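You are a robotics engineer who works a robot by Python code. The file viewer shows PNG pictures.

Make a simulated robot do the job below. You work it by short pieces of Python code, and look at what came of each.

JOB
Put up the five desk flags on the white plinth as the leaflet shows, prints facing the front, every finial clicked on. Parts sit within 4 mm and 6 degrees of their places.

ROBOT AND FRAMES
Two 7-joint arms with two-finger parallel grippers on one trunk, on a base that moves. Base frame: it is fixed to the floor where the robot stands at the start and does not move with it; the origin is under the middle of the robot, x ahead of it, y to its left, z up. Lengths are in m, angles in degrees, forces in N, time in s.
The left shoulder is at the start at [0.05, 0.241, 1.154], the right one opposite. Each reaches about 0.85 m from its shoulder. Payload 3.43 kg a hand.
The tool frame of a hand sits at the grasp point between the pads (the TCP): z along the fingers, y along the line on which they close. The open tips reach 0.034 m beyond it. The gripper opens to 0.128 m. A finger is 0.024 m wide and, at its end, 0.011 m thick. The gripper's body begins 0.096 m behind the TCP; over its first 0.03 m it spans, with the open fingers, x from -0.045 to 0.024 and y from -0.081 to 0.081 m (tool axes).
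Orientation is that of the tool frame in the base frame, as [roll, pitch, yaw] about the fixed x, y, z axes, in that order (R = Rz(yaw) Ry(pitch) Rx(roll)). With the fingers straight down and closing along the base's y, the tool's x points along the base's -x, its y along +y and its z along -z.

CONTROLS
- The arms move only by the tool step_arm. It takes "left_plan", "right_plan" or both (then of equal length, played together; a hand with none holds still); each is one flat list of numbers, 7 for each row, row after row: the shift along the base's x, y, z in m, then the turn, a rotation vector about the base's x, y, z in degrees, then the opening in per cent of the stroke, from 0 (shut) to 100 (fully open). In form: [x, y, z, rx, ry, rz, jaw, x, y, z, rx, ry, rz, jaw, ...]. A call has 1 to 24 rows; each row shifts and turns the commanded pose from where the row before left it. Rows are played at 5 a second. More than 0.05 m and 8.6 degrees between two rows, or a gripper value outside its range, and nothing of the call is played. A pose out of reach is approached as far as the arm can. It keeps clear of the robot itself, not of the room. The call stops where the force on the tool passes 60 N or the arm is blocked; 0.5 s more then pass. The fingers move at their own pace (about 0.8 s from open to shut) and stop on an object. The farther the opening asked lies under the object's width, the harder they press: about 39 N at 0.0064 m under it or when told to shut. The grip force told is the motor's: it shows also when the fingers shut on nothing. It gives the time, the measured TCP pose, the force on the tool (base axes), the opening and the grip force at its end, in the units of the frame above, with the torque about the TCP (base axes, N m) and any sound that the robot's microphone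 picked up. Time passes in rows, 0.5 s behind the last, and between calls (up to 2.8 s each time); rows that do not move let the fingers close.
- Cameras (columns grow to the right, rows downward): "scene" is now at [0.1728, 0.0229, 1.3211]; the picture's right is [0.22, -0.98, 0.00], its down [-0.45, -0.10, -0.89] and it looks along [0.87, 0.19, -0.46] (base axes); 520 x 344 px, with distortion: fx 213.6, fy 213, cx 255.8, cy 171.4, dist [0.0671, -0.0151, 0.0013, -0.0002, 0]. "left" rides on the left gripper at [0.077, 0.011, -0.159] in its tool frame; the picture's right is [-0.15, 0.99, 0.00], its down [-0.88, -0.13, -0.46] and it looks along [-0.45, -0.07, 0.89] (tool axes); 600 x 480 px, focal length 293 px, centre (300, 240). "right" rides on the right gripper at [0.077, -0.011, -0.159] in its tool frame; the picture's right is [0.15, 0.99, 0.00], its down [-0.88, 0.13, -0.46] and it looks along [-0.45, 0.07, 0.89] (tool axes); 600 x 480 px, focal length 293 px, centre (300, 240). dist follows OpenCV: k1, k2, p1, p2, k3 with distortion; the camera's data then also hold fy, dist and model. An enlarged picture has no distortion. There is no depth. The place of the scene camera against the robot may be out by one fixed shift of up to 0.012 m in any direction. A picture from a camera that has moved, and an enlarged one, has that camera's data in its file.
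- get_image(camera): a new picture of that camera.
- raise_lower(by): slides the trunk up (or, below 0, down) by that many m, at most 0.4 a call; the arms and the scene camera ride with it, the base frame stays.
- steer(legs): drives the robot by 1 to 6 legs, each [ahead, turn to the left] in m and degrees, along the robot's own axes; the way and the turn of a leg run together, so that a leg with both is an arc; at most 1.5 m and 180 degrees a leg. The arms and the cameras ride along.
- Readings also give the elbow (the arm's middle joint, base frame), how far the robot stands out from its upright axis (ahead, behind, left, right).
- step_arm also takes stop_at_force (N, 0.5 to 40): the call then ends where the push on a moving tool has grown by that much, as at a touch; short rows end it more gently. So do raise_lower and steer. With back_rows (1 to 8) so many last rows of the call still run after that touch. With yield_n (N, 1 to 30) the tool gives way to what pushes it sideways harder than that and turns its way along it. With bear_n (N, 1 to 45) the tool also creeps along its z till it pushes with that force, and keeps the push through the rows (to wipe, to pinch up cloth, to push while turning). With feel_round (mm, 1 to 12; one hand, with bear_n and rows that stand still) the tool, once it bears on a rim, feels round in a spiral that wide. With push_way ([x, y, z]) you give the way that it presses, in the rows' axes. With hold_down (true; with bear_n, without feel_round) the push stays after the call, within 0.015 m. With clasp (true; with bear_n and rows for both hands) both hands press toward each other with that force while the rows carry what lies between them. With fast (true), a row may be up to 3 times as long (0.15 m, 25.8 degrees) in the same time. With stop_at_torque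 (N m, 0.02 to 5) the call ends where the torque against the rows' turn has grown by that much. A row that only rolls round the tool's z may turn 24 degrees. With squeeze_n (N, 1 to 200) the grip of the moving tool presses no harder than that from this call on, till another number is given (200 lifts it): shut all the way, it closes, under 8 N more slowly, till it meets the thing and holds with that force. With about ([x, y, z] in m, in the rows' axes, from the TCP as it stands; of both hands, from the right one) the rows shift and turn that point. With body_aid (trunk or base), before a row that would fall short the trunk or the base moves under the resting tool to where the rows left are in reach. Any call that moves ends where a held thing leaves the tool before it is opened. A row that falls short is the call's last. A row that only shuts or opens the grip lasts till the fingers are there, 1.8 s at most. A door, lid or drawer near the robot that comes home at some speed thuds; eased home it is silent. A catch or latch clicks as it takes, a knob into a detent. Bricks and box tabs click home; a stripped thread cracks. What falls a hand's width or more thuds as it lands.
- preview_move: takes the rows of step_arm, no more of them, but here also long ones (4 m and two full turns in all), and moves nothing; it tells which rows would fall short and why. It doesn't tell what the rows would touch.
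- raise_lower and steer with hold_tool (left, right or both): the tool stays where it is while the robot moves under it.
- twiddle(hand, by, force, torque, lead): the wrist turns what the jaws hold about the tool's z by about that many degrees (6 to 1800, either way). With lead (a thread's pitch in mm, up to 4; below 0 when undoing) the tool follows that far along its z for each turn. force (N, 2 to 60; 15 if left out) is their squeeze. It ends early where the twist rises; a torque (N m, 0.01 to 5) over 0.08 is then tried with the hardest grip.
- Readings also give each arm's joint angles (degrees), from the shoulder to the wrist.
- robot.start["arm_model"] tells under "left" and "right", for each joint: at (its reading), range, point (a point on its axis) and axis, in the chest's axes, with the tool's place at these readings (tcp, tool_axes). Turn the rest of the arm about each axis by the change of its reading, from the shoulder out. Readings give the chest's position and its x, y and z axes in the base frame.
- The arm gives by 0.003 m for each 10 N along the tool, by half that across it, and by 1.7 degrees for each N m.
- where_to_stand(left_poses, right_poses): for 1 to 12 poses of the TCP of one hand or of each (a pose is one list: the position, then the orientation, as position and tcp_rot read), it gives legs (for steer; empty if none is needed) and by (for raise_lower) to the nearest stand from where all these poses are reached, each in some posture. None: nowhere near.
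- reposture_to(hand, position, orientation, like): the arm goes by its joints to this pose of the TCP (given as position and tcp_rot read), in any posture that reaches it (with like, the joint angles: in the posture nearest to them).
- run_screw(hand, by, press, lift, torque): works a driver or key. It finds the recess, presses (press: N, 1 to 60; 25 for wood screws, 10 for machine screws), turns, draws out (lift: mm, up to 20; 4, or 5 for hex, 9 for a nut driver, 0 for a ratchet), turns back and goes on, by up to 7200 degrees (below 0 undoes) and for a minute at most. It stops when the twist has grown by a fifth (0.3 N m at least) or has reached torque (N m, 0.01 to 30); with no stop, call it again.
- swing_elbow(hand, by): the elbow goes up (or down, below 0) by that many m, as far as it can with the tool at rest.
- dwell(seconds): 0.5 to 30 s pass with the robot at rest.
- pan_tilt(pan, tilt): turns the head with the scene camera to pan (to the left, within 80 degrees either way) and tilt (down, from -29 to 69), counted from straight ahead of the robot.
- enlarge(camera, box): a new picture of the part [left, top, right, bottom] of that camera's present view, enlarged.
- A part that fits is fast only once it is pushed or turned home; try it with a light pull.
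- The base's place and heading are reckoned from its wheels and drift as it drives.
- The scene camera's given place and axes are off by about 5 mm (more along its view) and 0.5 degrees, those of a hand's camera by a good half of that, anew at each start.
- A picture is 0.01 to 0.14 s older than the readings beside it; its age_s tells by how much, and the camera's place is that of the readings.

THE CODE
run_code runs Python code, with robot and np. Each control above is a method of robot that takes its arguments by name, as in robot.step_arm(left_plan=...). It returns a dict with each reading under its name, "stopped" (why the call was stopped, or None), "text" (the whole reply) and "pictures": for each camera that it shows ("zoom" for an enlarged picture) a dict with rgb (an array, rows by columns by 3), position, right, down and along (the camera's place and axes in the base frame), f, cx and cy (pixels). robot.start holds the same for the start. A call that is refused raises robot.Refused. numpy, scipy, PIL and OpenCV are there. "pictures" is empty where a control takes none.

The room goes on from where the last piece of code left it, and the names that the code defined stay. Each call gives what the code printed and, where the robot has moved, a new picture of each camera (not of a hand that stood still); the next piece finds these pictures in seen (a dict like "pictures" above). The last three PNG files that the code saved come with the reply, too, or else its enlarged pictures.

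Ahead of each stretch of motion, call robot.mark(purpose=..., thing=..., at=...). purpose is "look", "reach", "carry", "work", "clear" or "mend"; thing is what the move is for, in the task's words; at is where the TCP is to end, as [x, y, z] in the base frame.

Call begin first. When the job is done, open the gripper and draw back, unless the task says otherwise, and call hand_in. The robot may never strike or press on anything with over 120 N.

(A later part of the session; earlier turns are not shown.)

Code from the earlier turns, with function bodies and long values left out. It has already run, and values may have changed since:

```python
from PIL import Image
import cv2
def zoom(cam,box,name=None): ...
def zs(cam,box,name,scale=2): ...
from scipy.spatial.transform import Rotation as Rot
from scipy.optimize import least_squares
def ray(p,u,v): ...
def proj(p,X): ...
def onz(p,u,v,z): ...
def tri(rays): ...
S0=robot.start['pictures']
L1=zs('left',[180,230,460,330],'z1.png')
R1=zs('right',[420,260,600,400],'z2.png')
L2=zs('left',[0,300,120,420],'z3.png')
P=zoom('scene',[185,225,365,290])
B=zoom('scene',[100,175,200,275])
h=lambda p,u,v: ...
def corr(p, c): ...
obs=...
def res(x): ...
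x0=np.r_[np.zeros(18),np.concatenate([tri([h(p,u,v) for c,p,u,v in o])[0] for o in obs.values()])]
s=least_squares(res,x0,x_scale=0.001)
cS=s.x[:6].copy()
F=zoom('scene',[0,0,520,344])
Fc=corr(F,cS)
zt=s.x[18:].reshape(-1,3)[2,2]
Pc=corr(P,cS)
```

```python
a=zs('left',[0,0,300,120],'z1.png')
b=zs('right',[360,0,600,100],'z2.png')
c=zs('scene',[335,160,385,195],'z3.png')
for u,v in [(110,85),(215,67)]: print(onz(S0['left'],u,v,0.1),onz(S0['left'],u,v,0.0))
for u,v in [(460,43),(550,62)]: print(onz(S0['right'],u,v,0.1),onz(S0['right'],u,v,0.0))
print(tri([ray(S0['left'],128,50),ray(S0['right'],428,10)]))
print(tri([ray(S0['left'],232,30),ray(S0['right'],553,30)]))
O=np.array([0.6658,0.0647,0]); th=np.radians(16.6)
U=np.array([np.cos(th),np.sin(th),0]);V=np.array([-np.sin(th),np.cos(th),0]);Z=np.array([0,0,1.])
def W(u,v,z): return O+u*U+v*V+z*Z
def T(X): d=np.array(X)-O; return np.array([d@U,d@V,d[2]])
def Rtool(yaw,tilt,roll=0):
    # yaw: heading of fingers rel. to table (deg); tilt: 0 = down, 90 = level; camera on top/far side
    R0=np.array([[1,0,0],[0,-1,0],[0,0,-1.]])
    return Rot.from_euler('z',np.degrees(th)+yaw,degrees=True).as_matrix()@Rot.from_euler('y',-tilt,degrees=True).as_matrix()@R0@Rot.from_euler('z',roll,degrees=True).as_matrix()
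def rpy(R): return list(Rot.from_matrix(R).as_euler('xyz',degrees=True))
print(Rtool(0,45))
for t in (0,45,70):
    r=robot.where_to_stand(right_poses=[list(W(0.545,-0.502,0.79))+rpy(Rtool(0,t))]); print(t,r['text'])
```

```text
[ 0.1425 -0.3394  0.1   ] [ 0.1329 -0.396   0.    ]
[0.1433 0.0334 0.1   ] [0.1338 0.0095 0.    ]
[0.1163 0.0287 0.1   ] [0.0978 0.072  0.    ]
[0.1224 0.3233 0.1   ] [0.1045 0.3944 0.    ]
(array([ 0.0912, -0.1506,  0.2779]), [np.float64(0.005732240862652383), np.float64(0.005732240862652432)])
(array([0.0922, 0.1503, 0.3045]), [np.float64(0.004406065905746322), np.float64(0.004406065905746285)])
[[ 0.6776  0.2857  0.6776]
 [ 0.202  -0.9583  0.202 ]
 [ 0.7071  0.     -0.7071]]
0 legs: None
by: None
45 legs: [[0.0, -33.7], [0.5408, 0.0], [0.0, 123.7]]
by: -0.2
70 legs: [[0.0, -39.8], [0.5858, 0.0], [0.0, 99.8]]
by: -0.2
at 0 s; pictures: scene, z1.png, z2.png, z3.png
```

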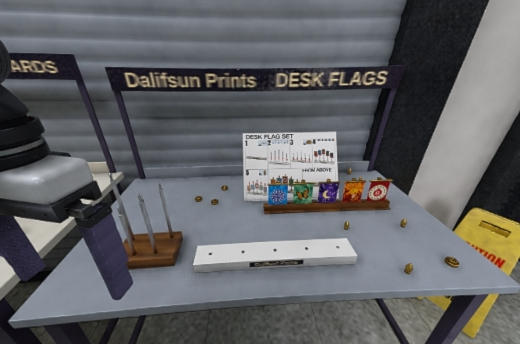

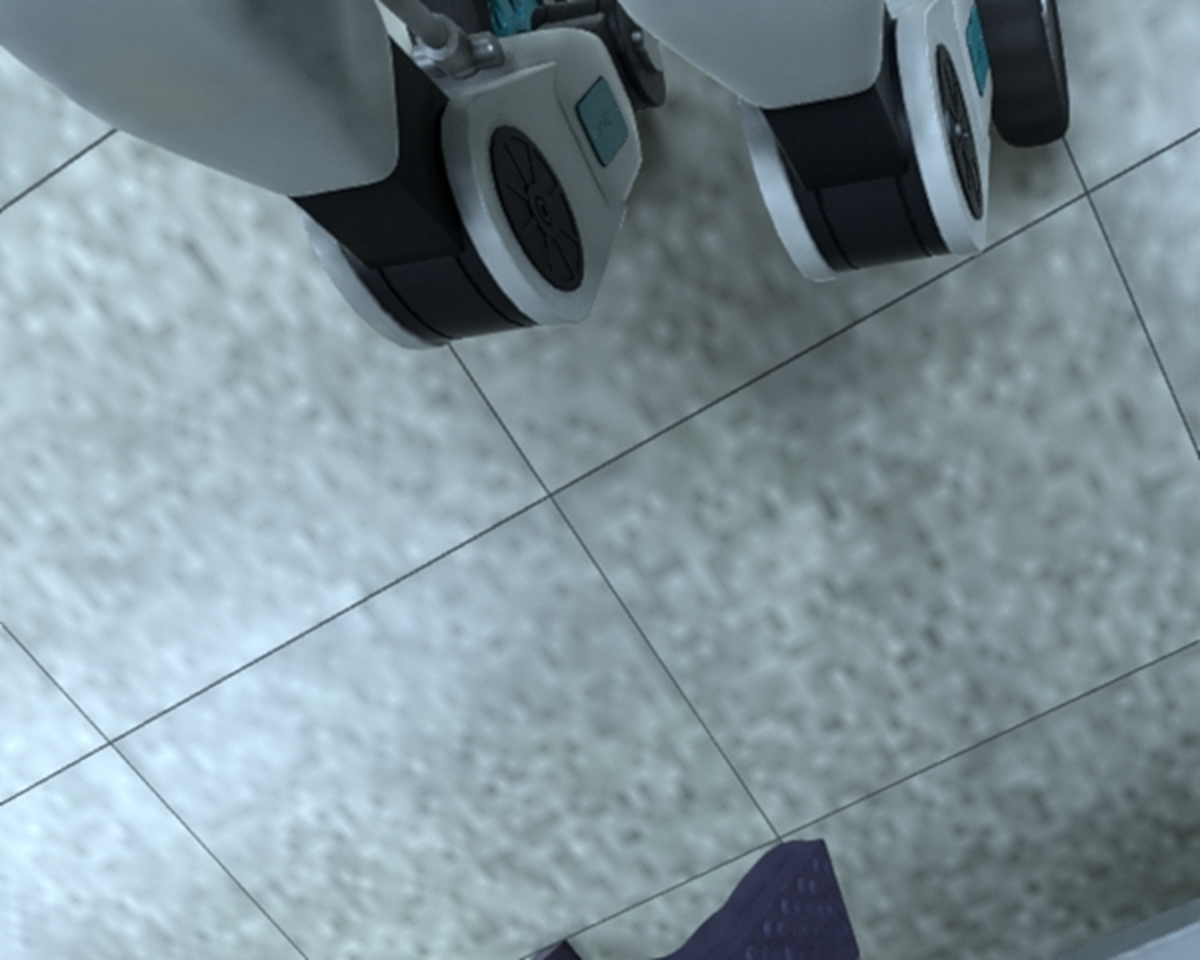

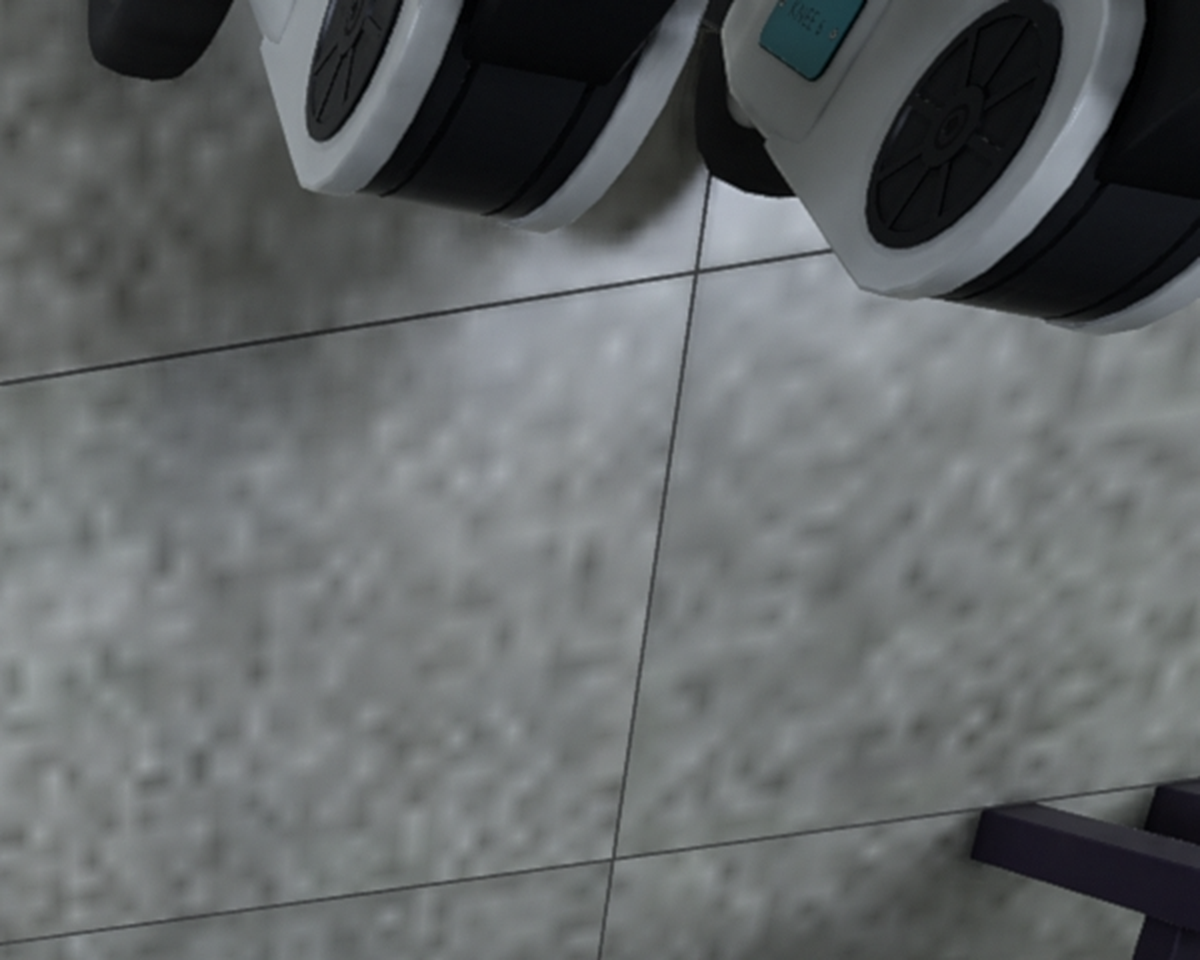

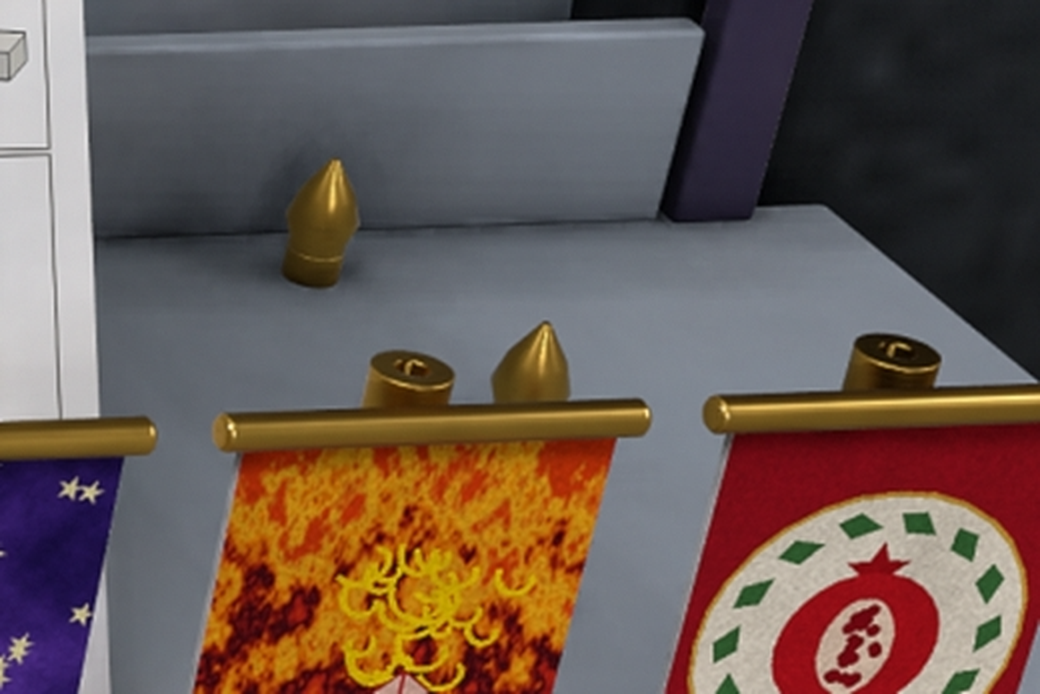

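```python
def height_on(p,u,v,XY):
    # point on the vertical through XY nearest the ray
    o,d=ray(p,u,v)
    X,_=tri([(o,d),(np.array([XY[0],XY[1],0.]),Z)])
    return X[2],_[0]*2
Bc=corr(B,cS)
for n,b,sh,tp in [('FL',(414,542),(315,269),(299,220)),('FR',(555,535),(452,192),(437,137)),('BL',(403,444),(259,40),None),('BM',(536,435),(458,176),(444,130)),('BR',(661,433),(584,101),(572,53))]:
    X=onz(Bc,b[0]/2,b[1]/2,0.792)
    print(n,T(X),height_on(Bc,sh[0]/2,sh[1]/2,X),height_on(Bc,tp[0]/2,tp[1]/2,X) if tp else None)
a=zs('scene',[108,170,172,228],'z1.png')
b=zs('scene',[392,255,428,280],'z2.png')
c=zs('scene',[435,250,470,274],'z3.png')
for p in(a,b,c):print({k:v for k,v in p.items() if k in('f','cx','cy')})
```

```text
FL [0.0226 0.4255 0.792 ] (np.float64(0.9430960689972062), np.float64(0.00109884279157753)) (np.float64(0.966671286300812), np.float64(0.0007288657067865323))
FR [0.0222 0.3648 0.792 ] (np.float64(0.97728029380305), np.float64(0.0012569538411408478)) (np.float64(1.0024949618799115), np.float64(0.0009446684609923378))
BL [0.0837 0.4552 0.792 ] (np.float64(1.0138289079224547), np.float64(0.0021293740295566855)) None
BM [0.0853 0.3942 0.792 ] (np.float64(0.9425170763057648), np.float64(0.0015321091263003556)) (np.float64(0.9662809638602912), np.float64(0.00182666853027126))
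BR [0.0825 0.3348 0.792 ] (np.float64(0.9793324648456649), np.float64(0.0002710076055430814)) (np.float64(1.0028895269414557), np.float64(1.6073524943599796e-05))
{'f': 1291.3, 'cx': 944.0, 'cy': 8.9}
{'f': 3013.2, 'cx': -1832.8, 'cy': -1132.5}
{'f': 3153.4, 'cx': -2504.8, 'cy': -1101.2}
at 0 s; pictures: z1.png, z2.png, z3.png
```

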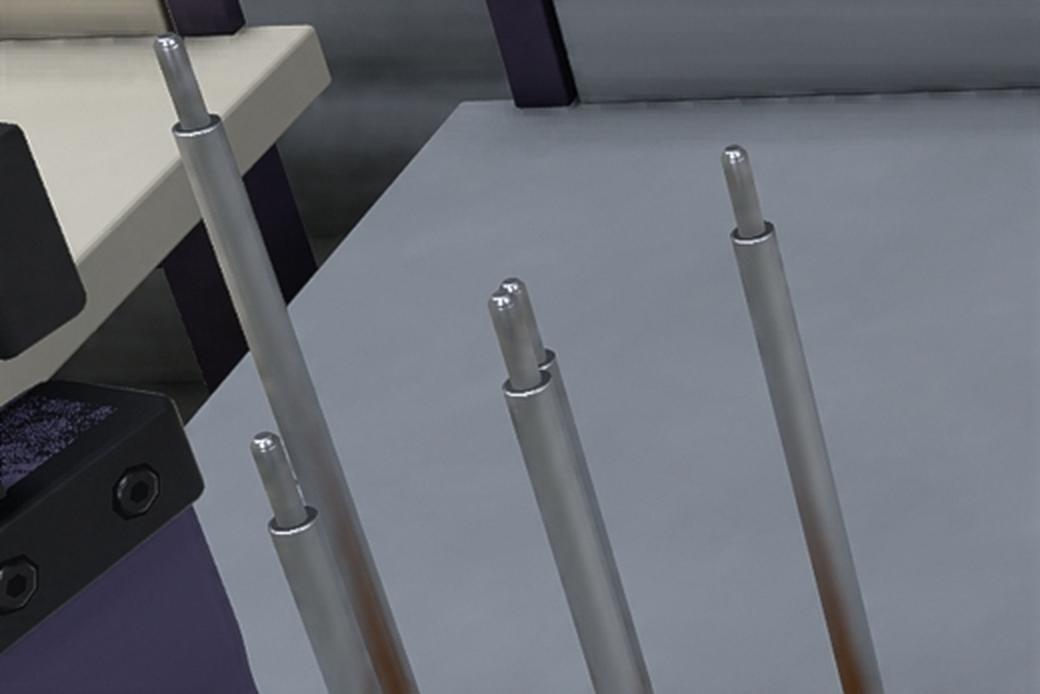

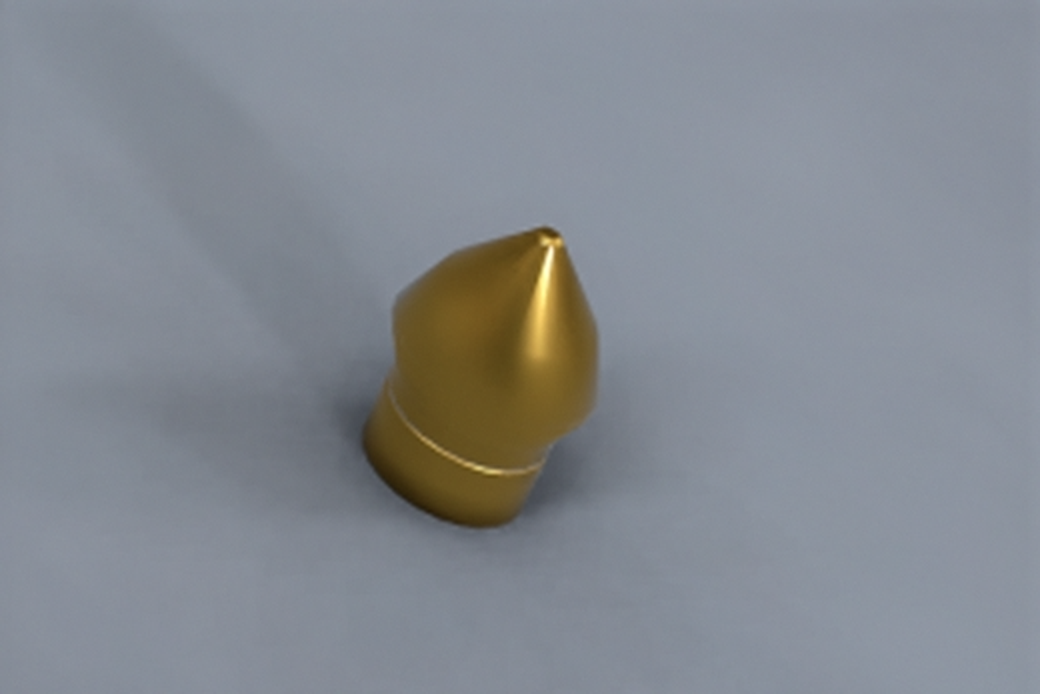

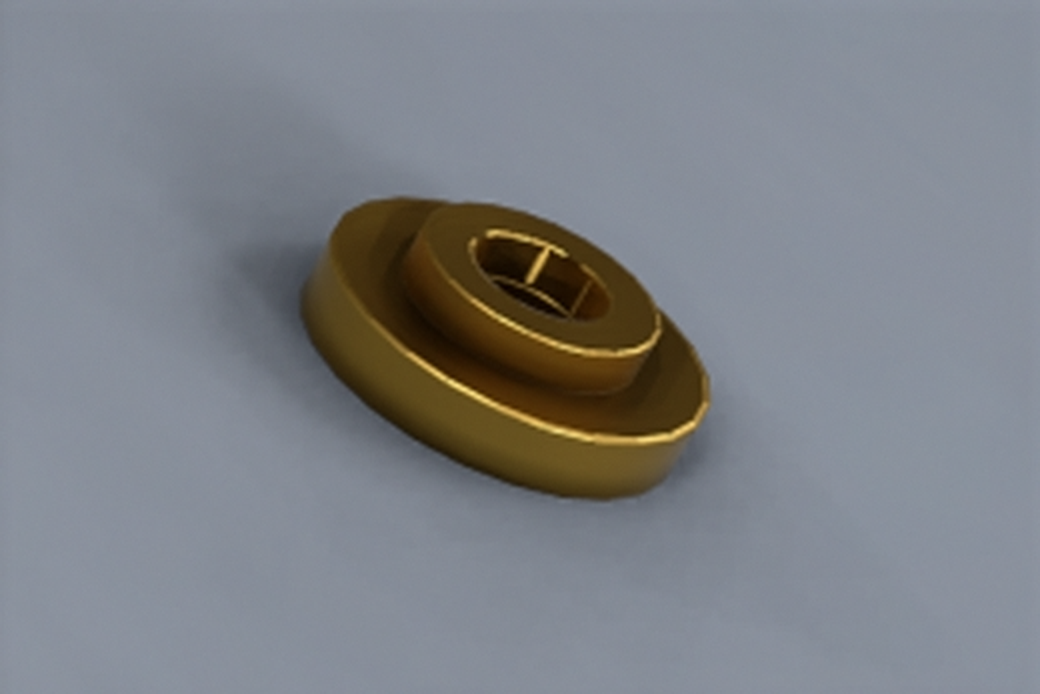

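```python
import time
AM=robot.start['arm_model']
def fk(hand,q):
    m=AM[hand]; R=np.eye(3); t=np.zeros(3); pts=[];axs=[]
    for i in range(7):
        a=np.array(m['axis'][i]);a=a/np.linalg.norm(a);p=np.array(m['point'][i])
        pts.append(R@p+t);axs.append(R@a)
        Ri=cv2.Rodrigues(a*np.radians(q[i]-m['at'][i]))[0]
        t=R@(p-Ri@p)+t; R=R@Ri
    return R@np.array(m['tcp'])+t, R@np.array(m['tool_axes']).T, np.array(pts),np.array(axs)
def Rof(r): return Rot.from_euler('xyz',r,degrees=True).as_matrix()
def rv(R): return Rot.from_matrix(R).as_rotvec()
ST=dict(robot.start)
def pose(hand): return np.array(ST[hand+'_position']),Rof(ST[hand+'_tcp_rot'])
def rows_for(p0,R0,wps,jaw=50):
    rows=[]
    for p,R in wps:
        rows+=list(p-p0)+list(np.degrees(rv(R@R0.T)))+[jaw]; p0,R0=p,R
    return [float(x) for x in rows]
p0,R0=pose('left')
t0=time.time()
r=robot.preview_move(left_plan=rows_for(p0,R0,[(np.array([0.45,0.3,1.05]),R0),(np.array([0.45,0.0,1.05]),R0),(np.array([0.25,0.0,1.05]),R0),(np.array([0.85,0.3,1.05]),R0)]))
print(time.time()-t0,r)
r=robot.preview_move(left_plan=rows_for(p0,R0,[(np.array([0.45,0.3,1.05]),R0)]))
print(r)
```

```text
0.9912028312683105 {'stopped': None, 'text': 'left hand would fall short: row 2, 3, 4 (row 2: joint 1, 2 at its end (1 is at the shoulder); short by 0.134 m and 0.0 degrees; no clear posture reaches the last pose from here; it does with the base 0.3 m ahead and 0.0 to the left; with body_aid the robot looks for a place from which the rows are in reach)', 'left hand would fall short': 'row 2, 3, 4 (row 2: joint 1, 2 at its end (1 is at the shoulder); short by 0.134 m and 0.0 degrees; no clear posture reaches the last pose from here; it does with the base 0.3 m ahead and 0.0 to the left; with body_aid the robot looks for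 a place from which the rows are in reach)', 'pictures': {}}
{'stopped': None, 'text': 'every row is in reach', 'every row is in reach': '', 'pictures': {}}
at 0 s; pictures: scene
```

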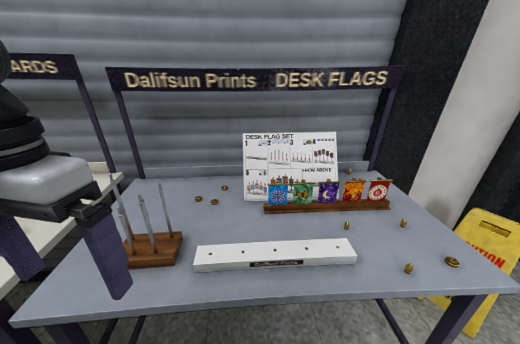

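```python
for hd in('left','right'):
    p,R,pts,axs=fk(hd,np.zeros(7));print(hd,p);print(R);print(np.c_[pts,axs])
    p,R,pts,axs=fk(hd,ST[hd+'_joint angles']);print(p+ST['chest position'],ST[hd+'_position'])
```

```text
left [ 0.0499  0.2411 -0.8461]
[[-1.  0. -0.]
 [ 0.  1.  0.]
 [ 0.  0. -1.]]
[[ 0.05    0.1767  0.      0.     -1.      0.    ]
 [ 0.05    0.2411  0.      1.      0.      0.    ]
 [ 0.05    0.241  -0.093  -0.0001  0.0001  1.    ]
 [ 0.07    0.241  -0.3101 -0.     -1.      0.0001]
 [ 0.0501  0.241  -0.4061  0.0001  0.      1.    ]
 [ 0.05    0.2411 -0.6101 -0.     -1.      0.    ]
 [ 0.05    0.241  -0.6651  0.     -0.      1.    ]]
[0.3271 0.2938 1.0832] [0.3266, 0.2945, 1.0844]
right [ 0.0501 -0.2411 -0.846 ]
[[-1.      0.      0.0001]
 [ 0.      1.      0.    ]
 [-0.0001  0.     -1.    ]]
[[ 0.05   -0.1768  0.      0.     -1.      0.    ]
 [ 0.05   -0.2412  0.     -1.      0.      0.    ]
 [ 0.05   -0.2413 -0.0929 -0.     -0.     -1.    ]
 [ 0.07   -0.2413 -0.31   -0.     -1.     -0.    ]
 [ 0.0501 -0.2412 -0.4059  0.0001  0.0001 -1.    ]
 [ 0.0501 -0.2412 -0.61   -0.     -1.     -0.0001]
 [ 0.0501 -0.2412 -0.665   0.0001  0.     -1.    ]]
[ 0.3871 -0.4197  0.9997] [0.3871, -0.4192, 1.0004]
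at 0 s; pictures: none, as the robot has not moved
```

```python
LIM=np.array(AM['left']['range']); R0t=np.diag([-1.,1,-1])
def Ry(a): c,s=np.cos(a),np.sin(a); return np.array([[c,0,s],[0,1,0],[-s,0,c]])
def Rz(a): c,s=np.cos(a),np.sin(a); return np.array([[c,-s,0],[s,c,0],[0,0,1]])
def Rx(a): c,s=np.cos(a),np.sin(a); return np.array([[1,0,0],[0,c,-s],[0,s,c]])
E0=np.array([0.02,0,-0.31]);F0=np.array([-0.02,0,-0.30])
_q4=np.radians(np.linspace(7.6,179,1000));_d=np.array([np.linalg.norm(E0+Ry(-a)@F0) for a in _q4])
MIR=np.diag([1.,-1,1]);SH=np.array([0.05,0.2411,0])
PS=np.radians(np.arange(0,360,5.))
def wrap(a): return (a+180)%360-180
def ik_all(hand,p,R):
    # chest frame; returns q (n,7), elbow (n,3), wrist, psi
    if hand=='right': p=MIR@p; R=MIR@R@MIR
    w=p-0.236*R[:,2]; d=w-SH; L=np.linalg.norm(d)
    if L>_d[0] or L<_d[-1]: return None
    q4=np.interp(-L,-_d,_q4); w4=E0+Ry(-q4)@F0
    a0=w4/L; b0=E0-(E0@a0)*a0; b0/=np.linalg.norm(b0); A0=np.c_[a0,b0,np.cross(a0,b0)]
    a=d/L; b=-Z+a[2]*a; b/=np.linalg.norm(b); c=np.cross(a,b)
    bb=np.cos(PS)[:,None]*b+np.sin(PS)[:,None]*c
    A=np.stack([np.tile(a,(len(PS),1)),bb,np.cross(a,bb)],2); R3=A@A0.T
    el=SH+R3@E0
    q2=np.arcsin(np.clip(-R3[:,1,2],-1,1)); q1=-np.arctan2(R3[:,0,2],R3[:,2,2]); q3=np.arctan2(R3[:,1,0],R3[:,1,1])
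    Rw=np.transpose(R3@Ry(-q4),(0,2,1))@(R@R0t)
    be=np.arccos(np.clip(Rw[:,2,2],-1,1)); q5=np.arctan2(Rw[:,1,2],Rw[:,0,2]); q7=np.arctan2(Rw[:,2,1],-Rw[:,2,0])
    Q=np.degrees(np.c_[q1,q2,q3,np.full(len(PS),q4),q5,-be,q7]); out=[]
    for s in(0,1):
        for f in(0,1):
            q=Q.copy()
            if s: q[:,0]+=180;q[:,1]=180-q[:,1];q[:,2]+=180
            if f: q[:,4]+=180;q[:,5]*=-1;q[:,6]+=180
            out.append(wrap(q))
    q=np.vstack(out); el=np.tile(el,(4,1))
    if hand=='right': el=el@MIR; w=MIR@w
    return q,el,w
def margin(q): return np.minimum(q-LIM[:,0],LIM[:,1]-q).min(-1)
for hd in('left','right'):
    p,R,_,_=fk(hd,ST[hd+'_joint angles']); q,el,w=ik_all(hd,p,R); i=np.abs(q-ST[hd+'_joint angles']).sum(1).argmin(); print(q[i],ST[hd+'_joint angles'])
def Rt(yaw,tilt,roll=0):
    # table frame; roll 0: camera on top/far side, 180: camera under/near side
    return Rz(np.radians(yaw))@Ry(-np.radians(tilt))@np.diag([1.,-1,-1])@Rz(np.radians(roll))
def to_chest(stand,p,R):
    u,v,ph,zc=stand; A=Rz(np.radians(ph)); return A.T@(np.array(p)-[u,v,zc]),A.T@R
def bodyclear(X):
    X=np.atleast_2d(X)
    tor=np.linalg.norm(np.maximum(np.abs(X-[0,0,-0.15])-[0.06,0.09,0.17],0),axis=1)-0.08
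    head=np.linalg.norm(X-[0.06,0,0.19],axis=1)-0.14
    return np.minimum(tor,head)
def best(hand,stand,p,R,flip=None,zmin=0.92):
    pc,Rc=to_chest(stand,p,R); s=ik_all(hand,pc,Rc)
    if s is None: return -99,None
    q,el,w=s; m=margin(q)
    cl=np.min([bodyclear(el+(w-el)*t) for t in(0,.33,.66,1)]+[np.full(len(q),bodyclear(w+0.12*Rc[:,2])[0])],0)-0.06
    sc=np.minimum(m,cl*500); sc=np.minimum(sc,(80-q[:,1])+10)
    elw=el@Rz(np.radians(stand[2])).T+[stand[0],stand[1],stand[3]]
    sc=np.minimum(sc,np.where(elw[:,0]>-0.22,(elw[:,2]-zmin)*500,99))
    if flip is not None: sc=np.where(np.sign(q[:,5])==flip,sc,-99)
    i=sc.argmax(); return sc[i],q[i]
poles0={'FL':(0.0226,0.4255,0.943),'FR':(0.0222,0.3648,0.978),'BL':(0.0837,0.4552,1.013),'BM':(0.0853,0.3942,0.943),'BR':(0.0825,0.3348,0.978)}
SHO=[0.945,0.98,1.015,0.98,0.945];HV=[0.2,0.1,0,-0.1,-0.2]
def evalstand(stand,verbose=False):
    out=[]
    for k,p in poles0.items():
        out.append(max((best('left',stand,np.array(p)+[0,0,0.02],Rt(y,0,180))[0],y) for y in(-60,0,60)))
    for v,z in zip(HV,SHO):
        out.append(max((best('left',stand,[0,v,z+0.02],Rt(y,0,180))[0],y) for y in(-60,0,60)))
    return out
for stand in [(-0.46,0.07,-16.6,1.154),(-0.46,0.07,-30,1.154),(-0.45,0.07,-45,1.154),(-0.45,0.2,-50,1.154),(-0.42,0.06,-16.6,1.154),(-0.42,0.06,0,1.154)]:
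    print(stand,[(round(a),b) for a,b in evalstand(stand)])
```

```text
[ -19.2538  118.2981   42.9876  122.6999  -56.4419   91.9114 -131.5034] [-17.8, 119.1, 41.1, 122.7, -55.9, 91.0, -132.1]
[-14.9674 118.2351  11.6945 108.1996 114.7735 -77.4038  22.0762] [-15.4, 117.3, 12.8, 108.2, 114.0, -78.3, 22.5]
(-0.46, 0.07, -16.6, 1.154) [(19, 60), (12, 60), (25, 60), (18, 60), (22, 60), (28, 60), (34, 0), (34, 60), (25, 60), (1, 60)]
(-0.46, 0.07, -30, 1.154) [(30, 60), (22, 60), (34, 0), (30, 60), (22, 0), (11, 60), (25, 60), (30, 60), (35, 60), (26, 60)]
(-0.45, 0.07, -45, 1.154) [(26, 60), (20, 60), (39, 0), (34, 60), (29, 60), (4, 60), (5, 60), (24, 0), (31, 60), (34, 60)]
(-0.45, 0.2, -50, 1.154) [(11, 60), (9, 60), (30, 60), (22, 60), (21, 60), (8, 60), (22, 60), (30, 60), (31, 60), (30, 60)]
(-0.42, 0.06, -16.6, 1.154) [(20, 60), (13, 60), (24, 0), (17, 60), (16, 60), (19, 60), (29, 60), (35, 60), (28, 60), (7, 60)]
(-0.42, 0.06, 0, 1.154) [(25, 60), (26, 60), (24, 60), (31, 60), (29, 60), (35, 60), (36, 60), (24, 60), (5, 60), (-99, 60)]
at 0 s; pictures: none, as the robot has not moved
```

```python
a=zs('scene',[0,190,130,320],'z1.png')
b=zs('scene',[325,172,400,215],'z2.png')
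c=zs('left',[420,110,600,330],'z3.png')
```

```text
at 0 s; pictures: z1.png, z2.png, z3.png
```

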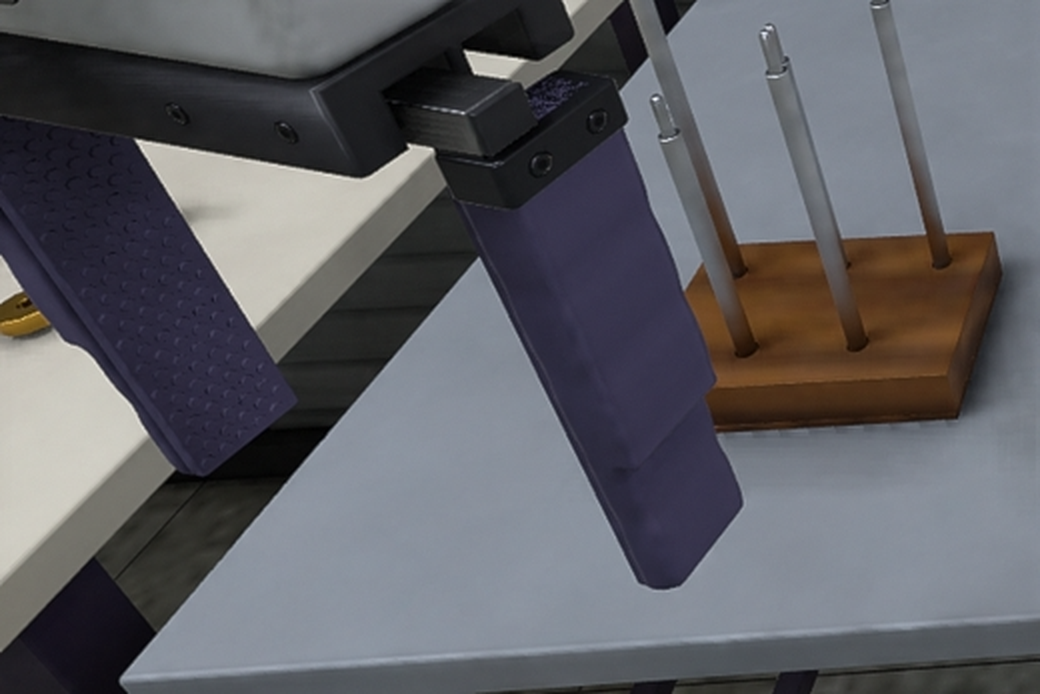

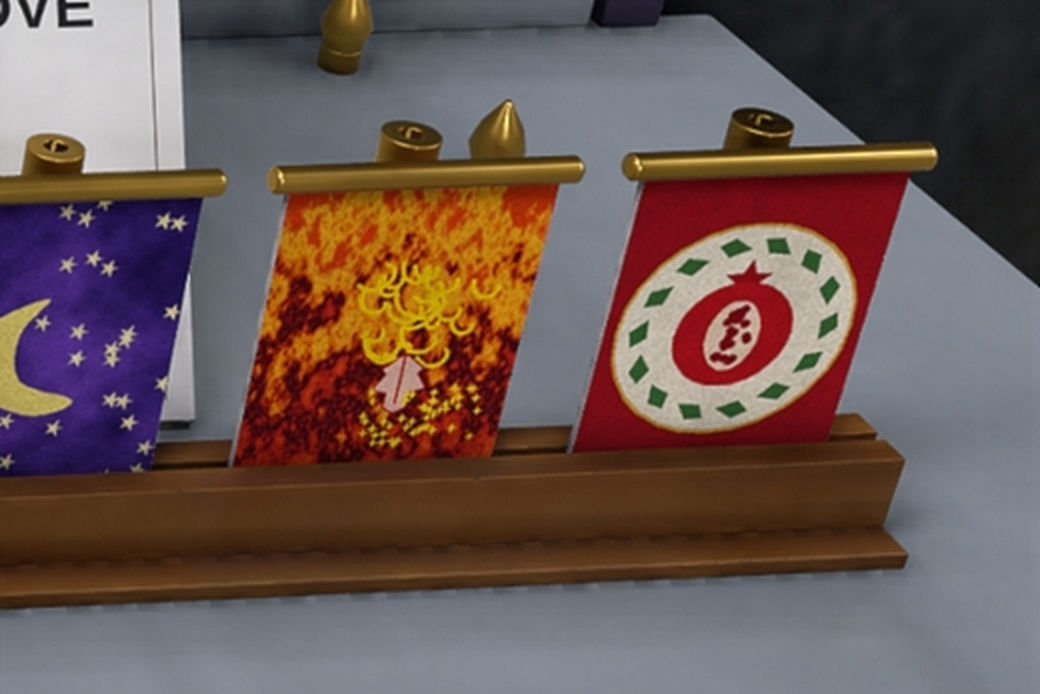

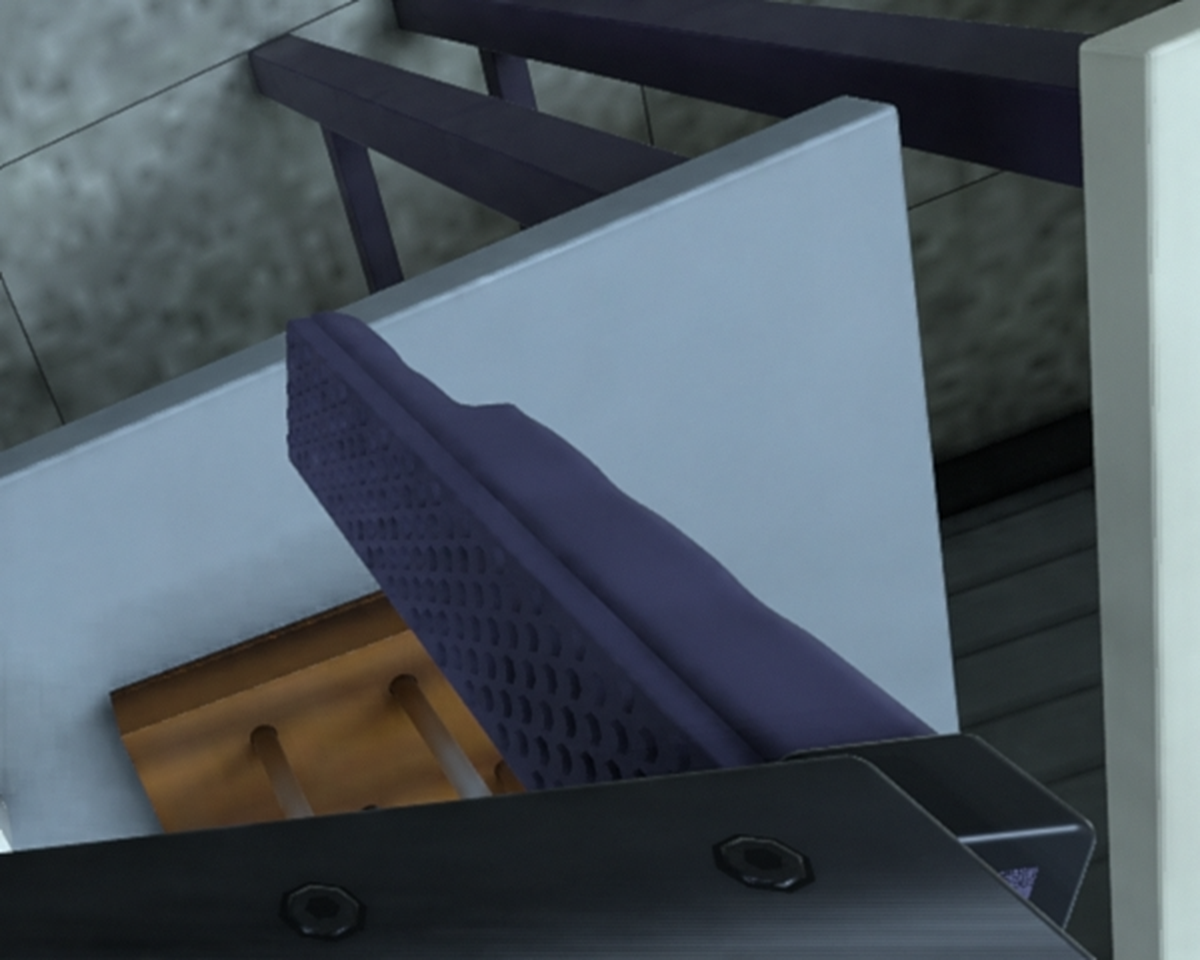

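```python
robot.mark(purpose='look',thing='fifth collar',at=list(ST['left_position']))
r=robot.pan_tilt(pan=45,tilt=30); ST.update(r); print(r['text'])
S1=robot.get_image(camera='scene')['pictures']['scene']
Image.fromarray(S1['rgb']).resize((1560,1032),Image.LANCZOS).save('z1.png')
```

```text
t: 1.4
left_position: [0.3266, 0.2945, 1.0844]
left_tcp_rot: [-180.0, -0.1, -179.9]
left_ft_force: [0.7, -0.1, -0.6]
left_ft_torque: [-0.01, -0.02, 0.01]
left_grip_width: 0.1277
left_finger_force: 0.1
left_joint angles: [-17.8, 119.1, 41.1, 122.7, -55.9, 91.0, -132.1]
left_elbow: [0.1143, 0.5064, 1.3042]
right_position: [0.3871, -0.4192, 1.0004]
right_tcp_rot: [-180.0, -0.1, 180.0]
right_ft_force: [0.1, 0.7, -0.4]
right_ft_torque: [0.01, -0.02, -0.03]
right_grip_width: 0.1281
right_finger_force: 0.2
right_joint angles: [-15.4, 117.3, 12.8, 108.2, 114.0, -78.3, 22.5]
right_elbow: [0.1086, -0.5135, 1.2876]
trunk travel left (down, up): [-0.325, 0.076]
robot x, y, heading: [-0.0015, 0.0004, 0.1]
stands out: [0.432, 0.28, 0.578, 0.586]
chest position: [-0.0002, -0.001, 1.1532]
chest axes: [[1.0, 0.0, 0.0], [0.0, 1.0, 0.0], [0.0, 0.0, 1.0]]
head pan, tilt: [44.9, 30.0]
at 1 s; pictures: scene, z1.png
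```

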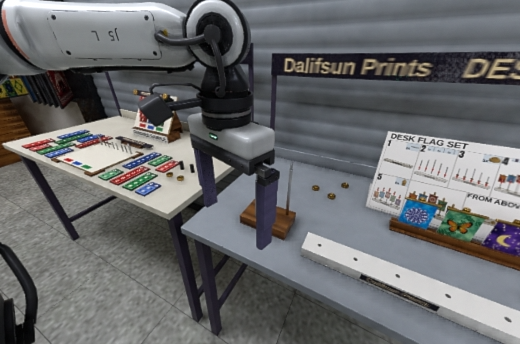

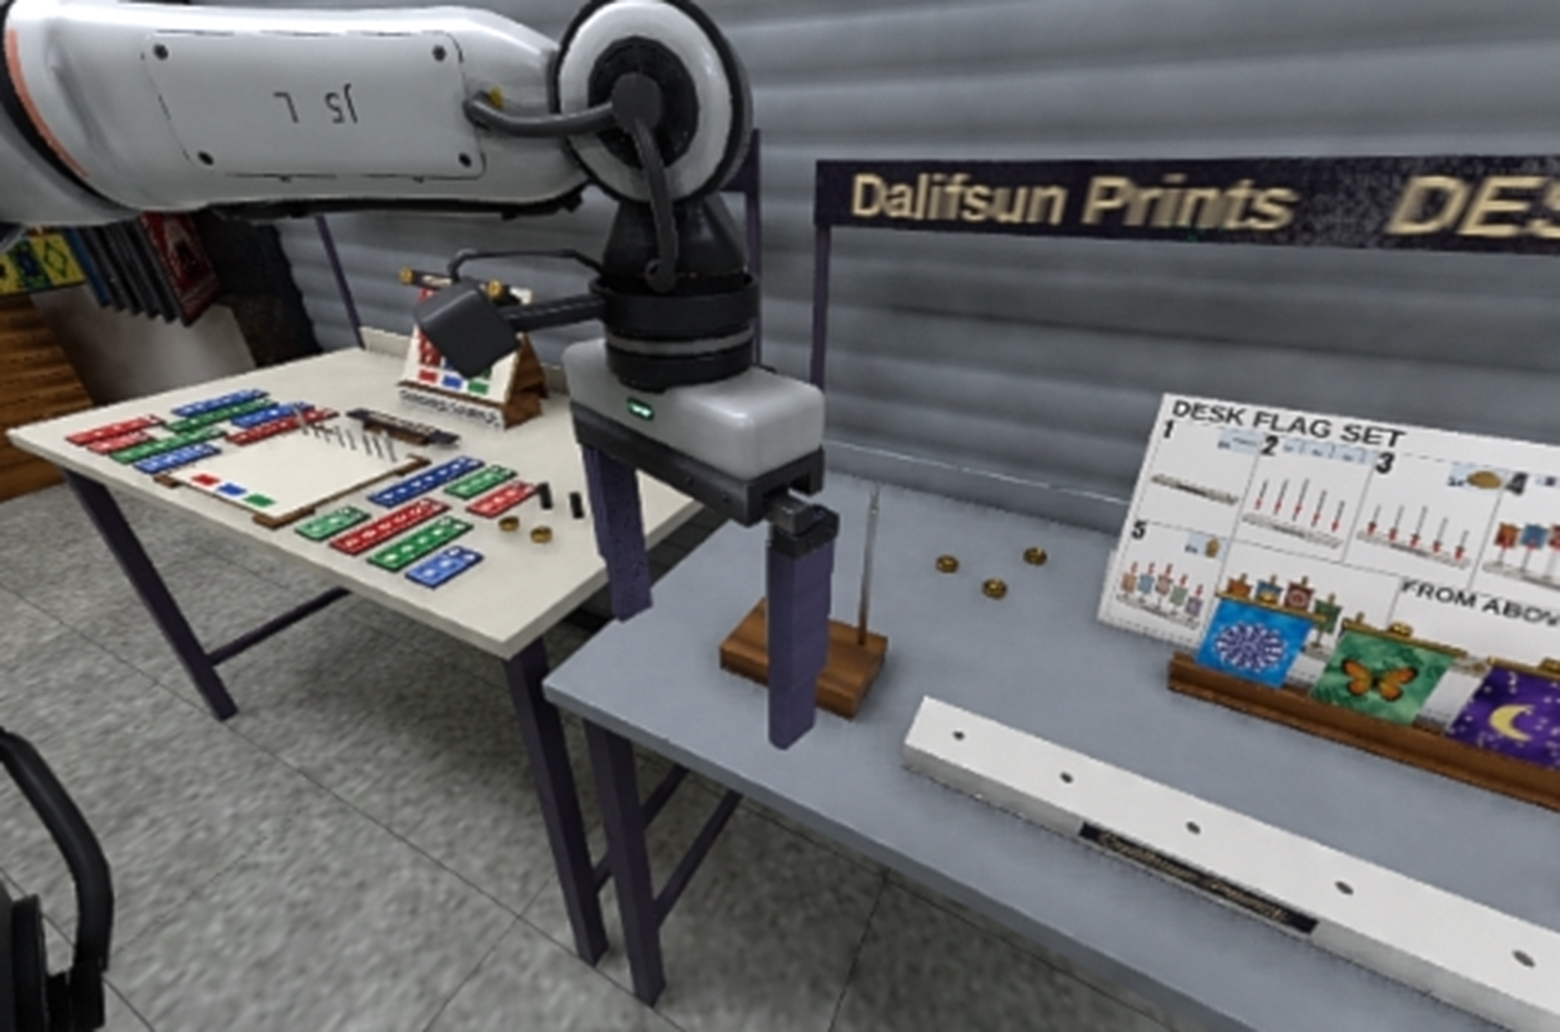

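```python
a=zs('scene',[150,150,210,190],'z1.png')
P1=zs('scene',[295,222,520,344],'z2.png')
B1=zs('scene',[230,155,365,245],'z3.png')
```

```text
at 1 s; pictures: z1.png, z2.png, z3.png
```

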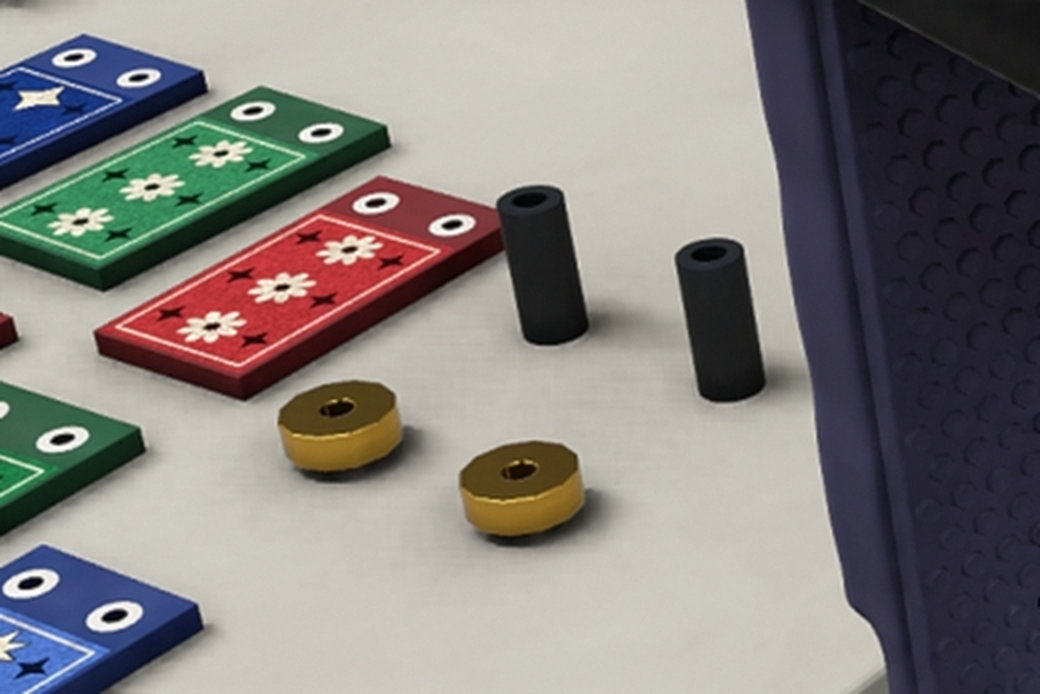

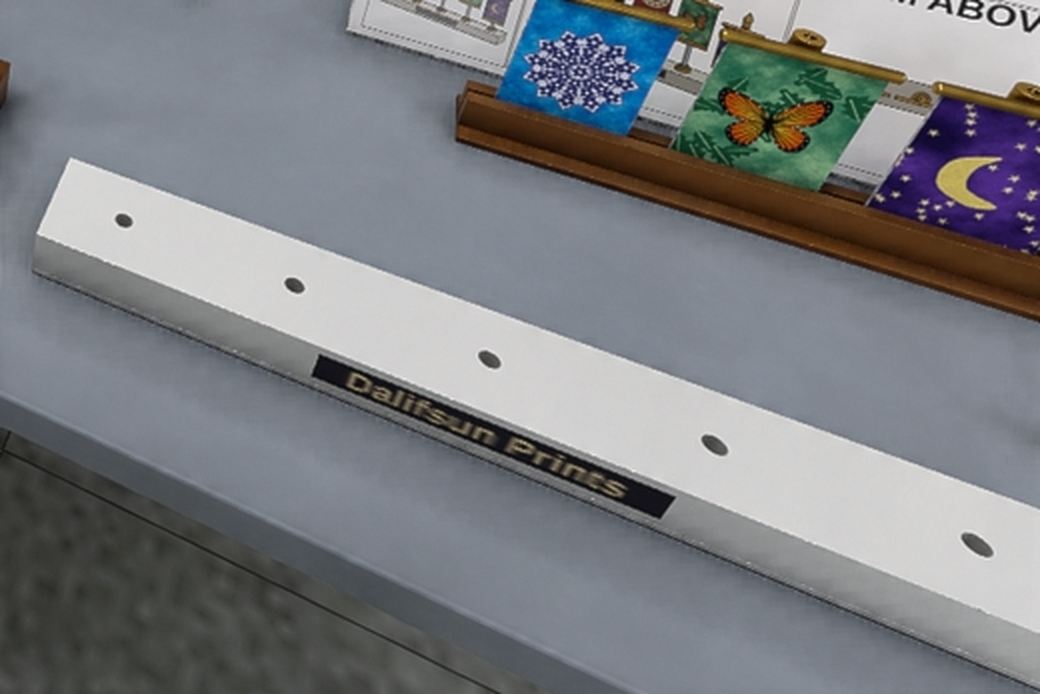

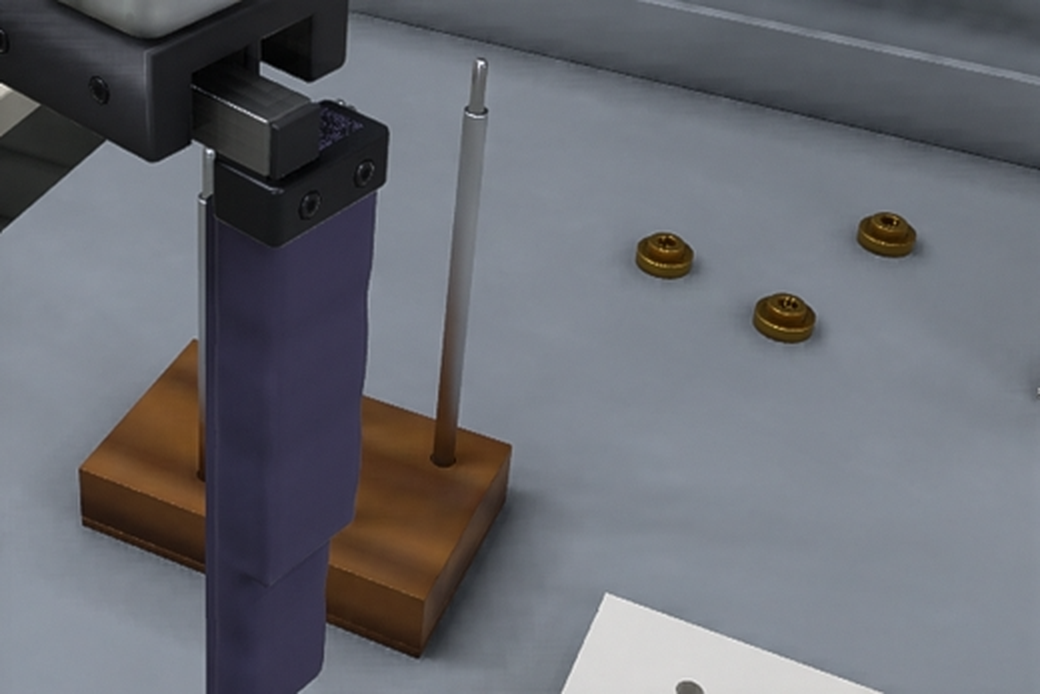

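```python
cols0=[(0.345,0.293),(0.318,0.22),(0.432,0.182)]
def tcp_for(X,R,dz=0.026): return np.array(X)-dz*R[:,2]
def eval_col(stand,tilt,roll,hand='left',cols=cols0,idx=range(5)):
    pk=[];pl=[]
    for c in cols:
        pk.append(max((best(hand,stand,tcp_for([c[0],c[1],0.765],Rt(y,tilt,roll)),Rt(y,tilt,roll))[0],y) for y in(-20,0,20)))
    for i in idx:
        ys=[-30,0,30]+([-60] if i==0 else [])+([60] if i==4 else [])
        pl.append(max((min(best(hand,stand,tcp_for([0,HV[i],z],Rt(y,tilt,roll)),Rt(y,tilt,roll))[0] for z in(0.80,0.9,SHO[i]+0.05)),y) for y in ys))
    return pk,pl
t0=time.time();resu=[]
for tilt,roll in[(32,180),(45,180),(45,0)]:
  for u in(-0.46,-0.42,-0.38):
    for v in(0.0,0.07,0.15):
      for ph in(-15,-30,-45):
        for zc in(1.05,1.154):
            st=(u,v,ph,zc);pk,pl=eval_col(st,tilt,roll)
            sc=min(min(a for a,b in pk),sorted(a for a,b in pl)[2])
            resu.append((sc,tilt,roll,st,[(round(a),b) for a,b in pk+pl]))
resu.sort(key=lambda r:-r[0]);print(time.time()-t0)
for r in resu[:25]:print(r)
```

```text
14.237147331237793
(np.float64(24.373807987454512), 32, 180, (-0.42, 0.07, -30, 1.154), [(36, 20), (37, 20), (43, 0), (-5, -60), (7, 30), (24, 30), (29, 0), (32, -30)])
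(np.float64(22.952763714967887), 32, 180, (-0.38, 0.15, -45, 1.154), [(34, -20), (32, -20), (37, 20), (-12, 30), (7, 30), (23, 30), (26, 0), (31, -30)])
(np.float64(22.66349325061674), 32, 180, (-0.42, 0.15, -30, 1.154), [(40, 20), (43, 20), (35, -20), (4, 30), (23, 30), (28, 0), (34, -30), (19, -30)])
(np.float64(22.091290977637627), 32, 180, (-0.42, 0.15, -45, 1.154), [(34, -20), (32, -20), (43, 20), (-9, 30), (10, 30), (22, 30), (28, 0), (36, -30)])
(np.float64(22.060428294780593), 45, 180, (-0.46, 0.15, -30, 1.05), [(34, 20), (39, 20), (47, 0), (8, 30), (17, 30), (22, 0), (31, -30), (23, -30)])
(np.float64(22.060428294780593), 45, 0, (-0.46, 0.15, -30, 1.05), [(34, 20), (39, 20), (47, 0), (8, 30), (17, 30), (22, 0), (31, -30), (23, -30)])
(np.float64(21.67074325420873), 45, 180, (-0.46, 0.15, -30, 1.154), [(43, 20), (47, 20), (30, -20), (8, 30), (18, 30), (22, 0), (31, -30), (23, -30)])
(np.float64(21.67074325420873), 45, 0, (-0.46, 0.15, -30, 1.154), [(43, 20), (47, 20), (30, -20), (8, 30), (18, 30), (22, 0), (31, -30), (23, -30)])
(np.float64(20.882890942706695), 32, 180, (-0.46, 0.15, -45, 1.154), [(35, -20), (34, 20), (42, 0), (-4, 30), (13, 30), (21, 30), (27, 0), (36, -30)])
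(np.float64(20.207094544440864), 32, 180, (-0.38, 0.07, -30, 1.154), [(35, 20), (33, 20), (47, 20), (-12, -60), (4, 30), (20, 30), (24, 0), (28, -30)])
(np.float64(19.514417011554542), 32, 180, (-0.38, 0.15, -30, 1.154), [(36, 20), (40, 20), (53, 0), (0, 30), (20, 30), (20, 30), (30, -30), (16, -30)])
(np.float64(19.034371169474838), 45, 180, (-0.46, 0.07, -30, 1.154), [(37, 20), (39, 20), (40, 0), (1, -60), (13, 30), (19, 30), (23, 0), (34, -30)])
(np.float64(19.034371169474838), 45, 0, (-0.46, 0.07, -30, 1.154), [(37, 20), (39, 20), (40, 0), (1, -60), (13, 30), (19, 30), (23, 0), (34, -30)])
(np.float64(18.947536378077405), 45, 180, (-0.42, 0.15, -30, 1.154), [(39, 20), (42, 20), (51, 0), (4, 30), (18, 30), (19, 0), (29, -30), (20, -30)])
(np.float64(18.947536378077405), 45, 0, (-0.42, 0.15, -30, 1.154), [(39, 20), (42, 20), (51, 0), (4, 30), (18, 30), (19, 0), (29, -30), (20, -30)])
(np.float64(18.697062673815026), 45, 180, (-0.42, 0.07, -30, 1.154), [(35, 20), (36, 20), (48, 20), (-6, -60), (9, 30), (19, 30), (20, 0), (29, -30)])
(np.float64(18.697062673815026), 45, 0, (-0.42, 0.07, -30, 1.154), [(35, 20), (36, 20), (48, 20), (-6, -60), (9, 30), (19, 30), (20, 0), (29, -30)])
(np.float64(18.438767343677426), 32, 180, (-0.42, 0.15, -30, 1.05), [(32, 20), (39, 20), (47, -20), (4, 30), (18, 30), (23, 0), (35, -30), (18, -30)])
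(np.float64(18.073938338533324), 32, 180, (-0.42, 0.0, -15, 1.05), [(39, 20), (43, 20), (19, 0), (7, -60), (9, 30), (18, 30), (19, 0), (28, -30)])
(np.float64(17.947817925354343), 45, 180, (-0.42, 0.15, -45, 1.154), [(34, -20), (32, -20), (41, 20), (-8, 30), (13, 30), (18, 30), (20, 0), (31, -30)])
(np.float64(17.94781792535433), 45, 0, (-0.42, 0.15, -45, 1.154), [(32, 20), (32, -20), (41, 20), (-8, 30), (13, 30), (18, 30), (20, 0), (31, -30)])
(np.float64(17.65760537610464), 45, 180, (-0.38, 0.15, -45, 1.154), [(34, 0), (33, -20), (38, 20), (-9, 30), (12, 30), (18, 30), (18, 0), (26, -30)])
(np.float64(17.65760537610464), 45, 0, (-0.38, 0.15, -45, 1.154), [(34, 0), (33, -20), (38, 20), (-9, 30), (12, 30), (18, 30), (18, 0), (26, -30)])
(np.float64(17.366999513676348), 45, 180, (-0.42, 0.07, -15, 1.154), [(50, 20), (49, 20), (26, 0), (2, 30), (17, 30), (12, 30), (24, -30), (17, -30)])
(np.float64(17.366999513676348), 45, 0, (-0.42, 0.07, -15, 1.154), [(50, 20), (49, 20), (26, 0), (2, 30), (17, 30), (12, 30), (24, -30), (17, -30)])
at 1 s; pictures: none, as the robot has not moved
```

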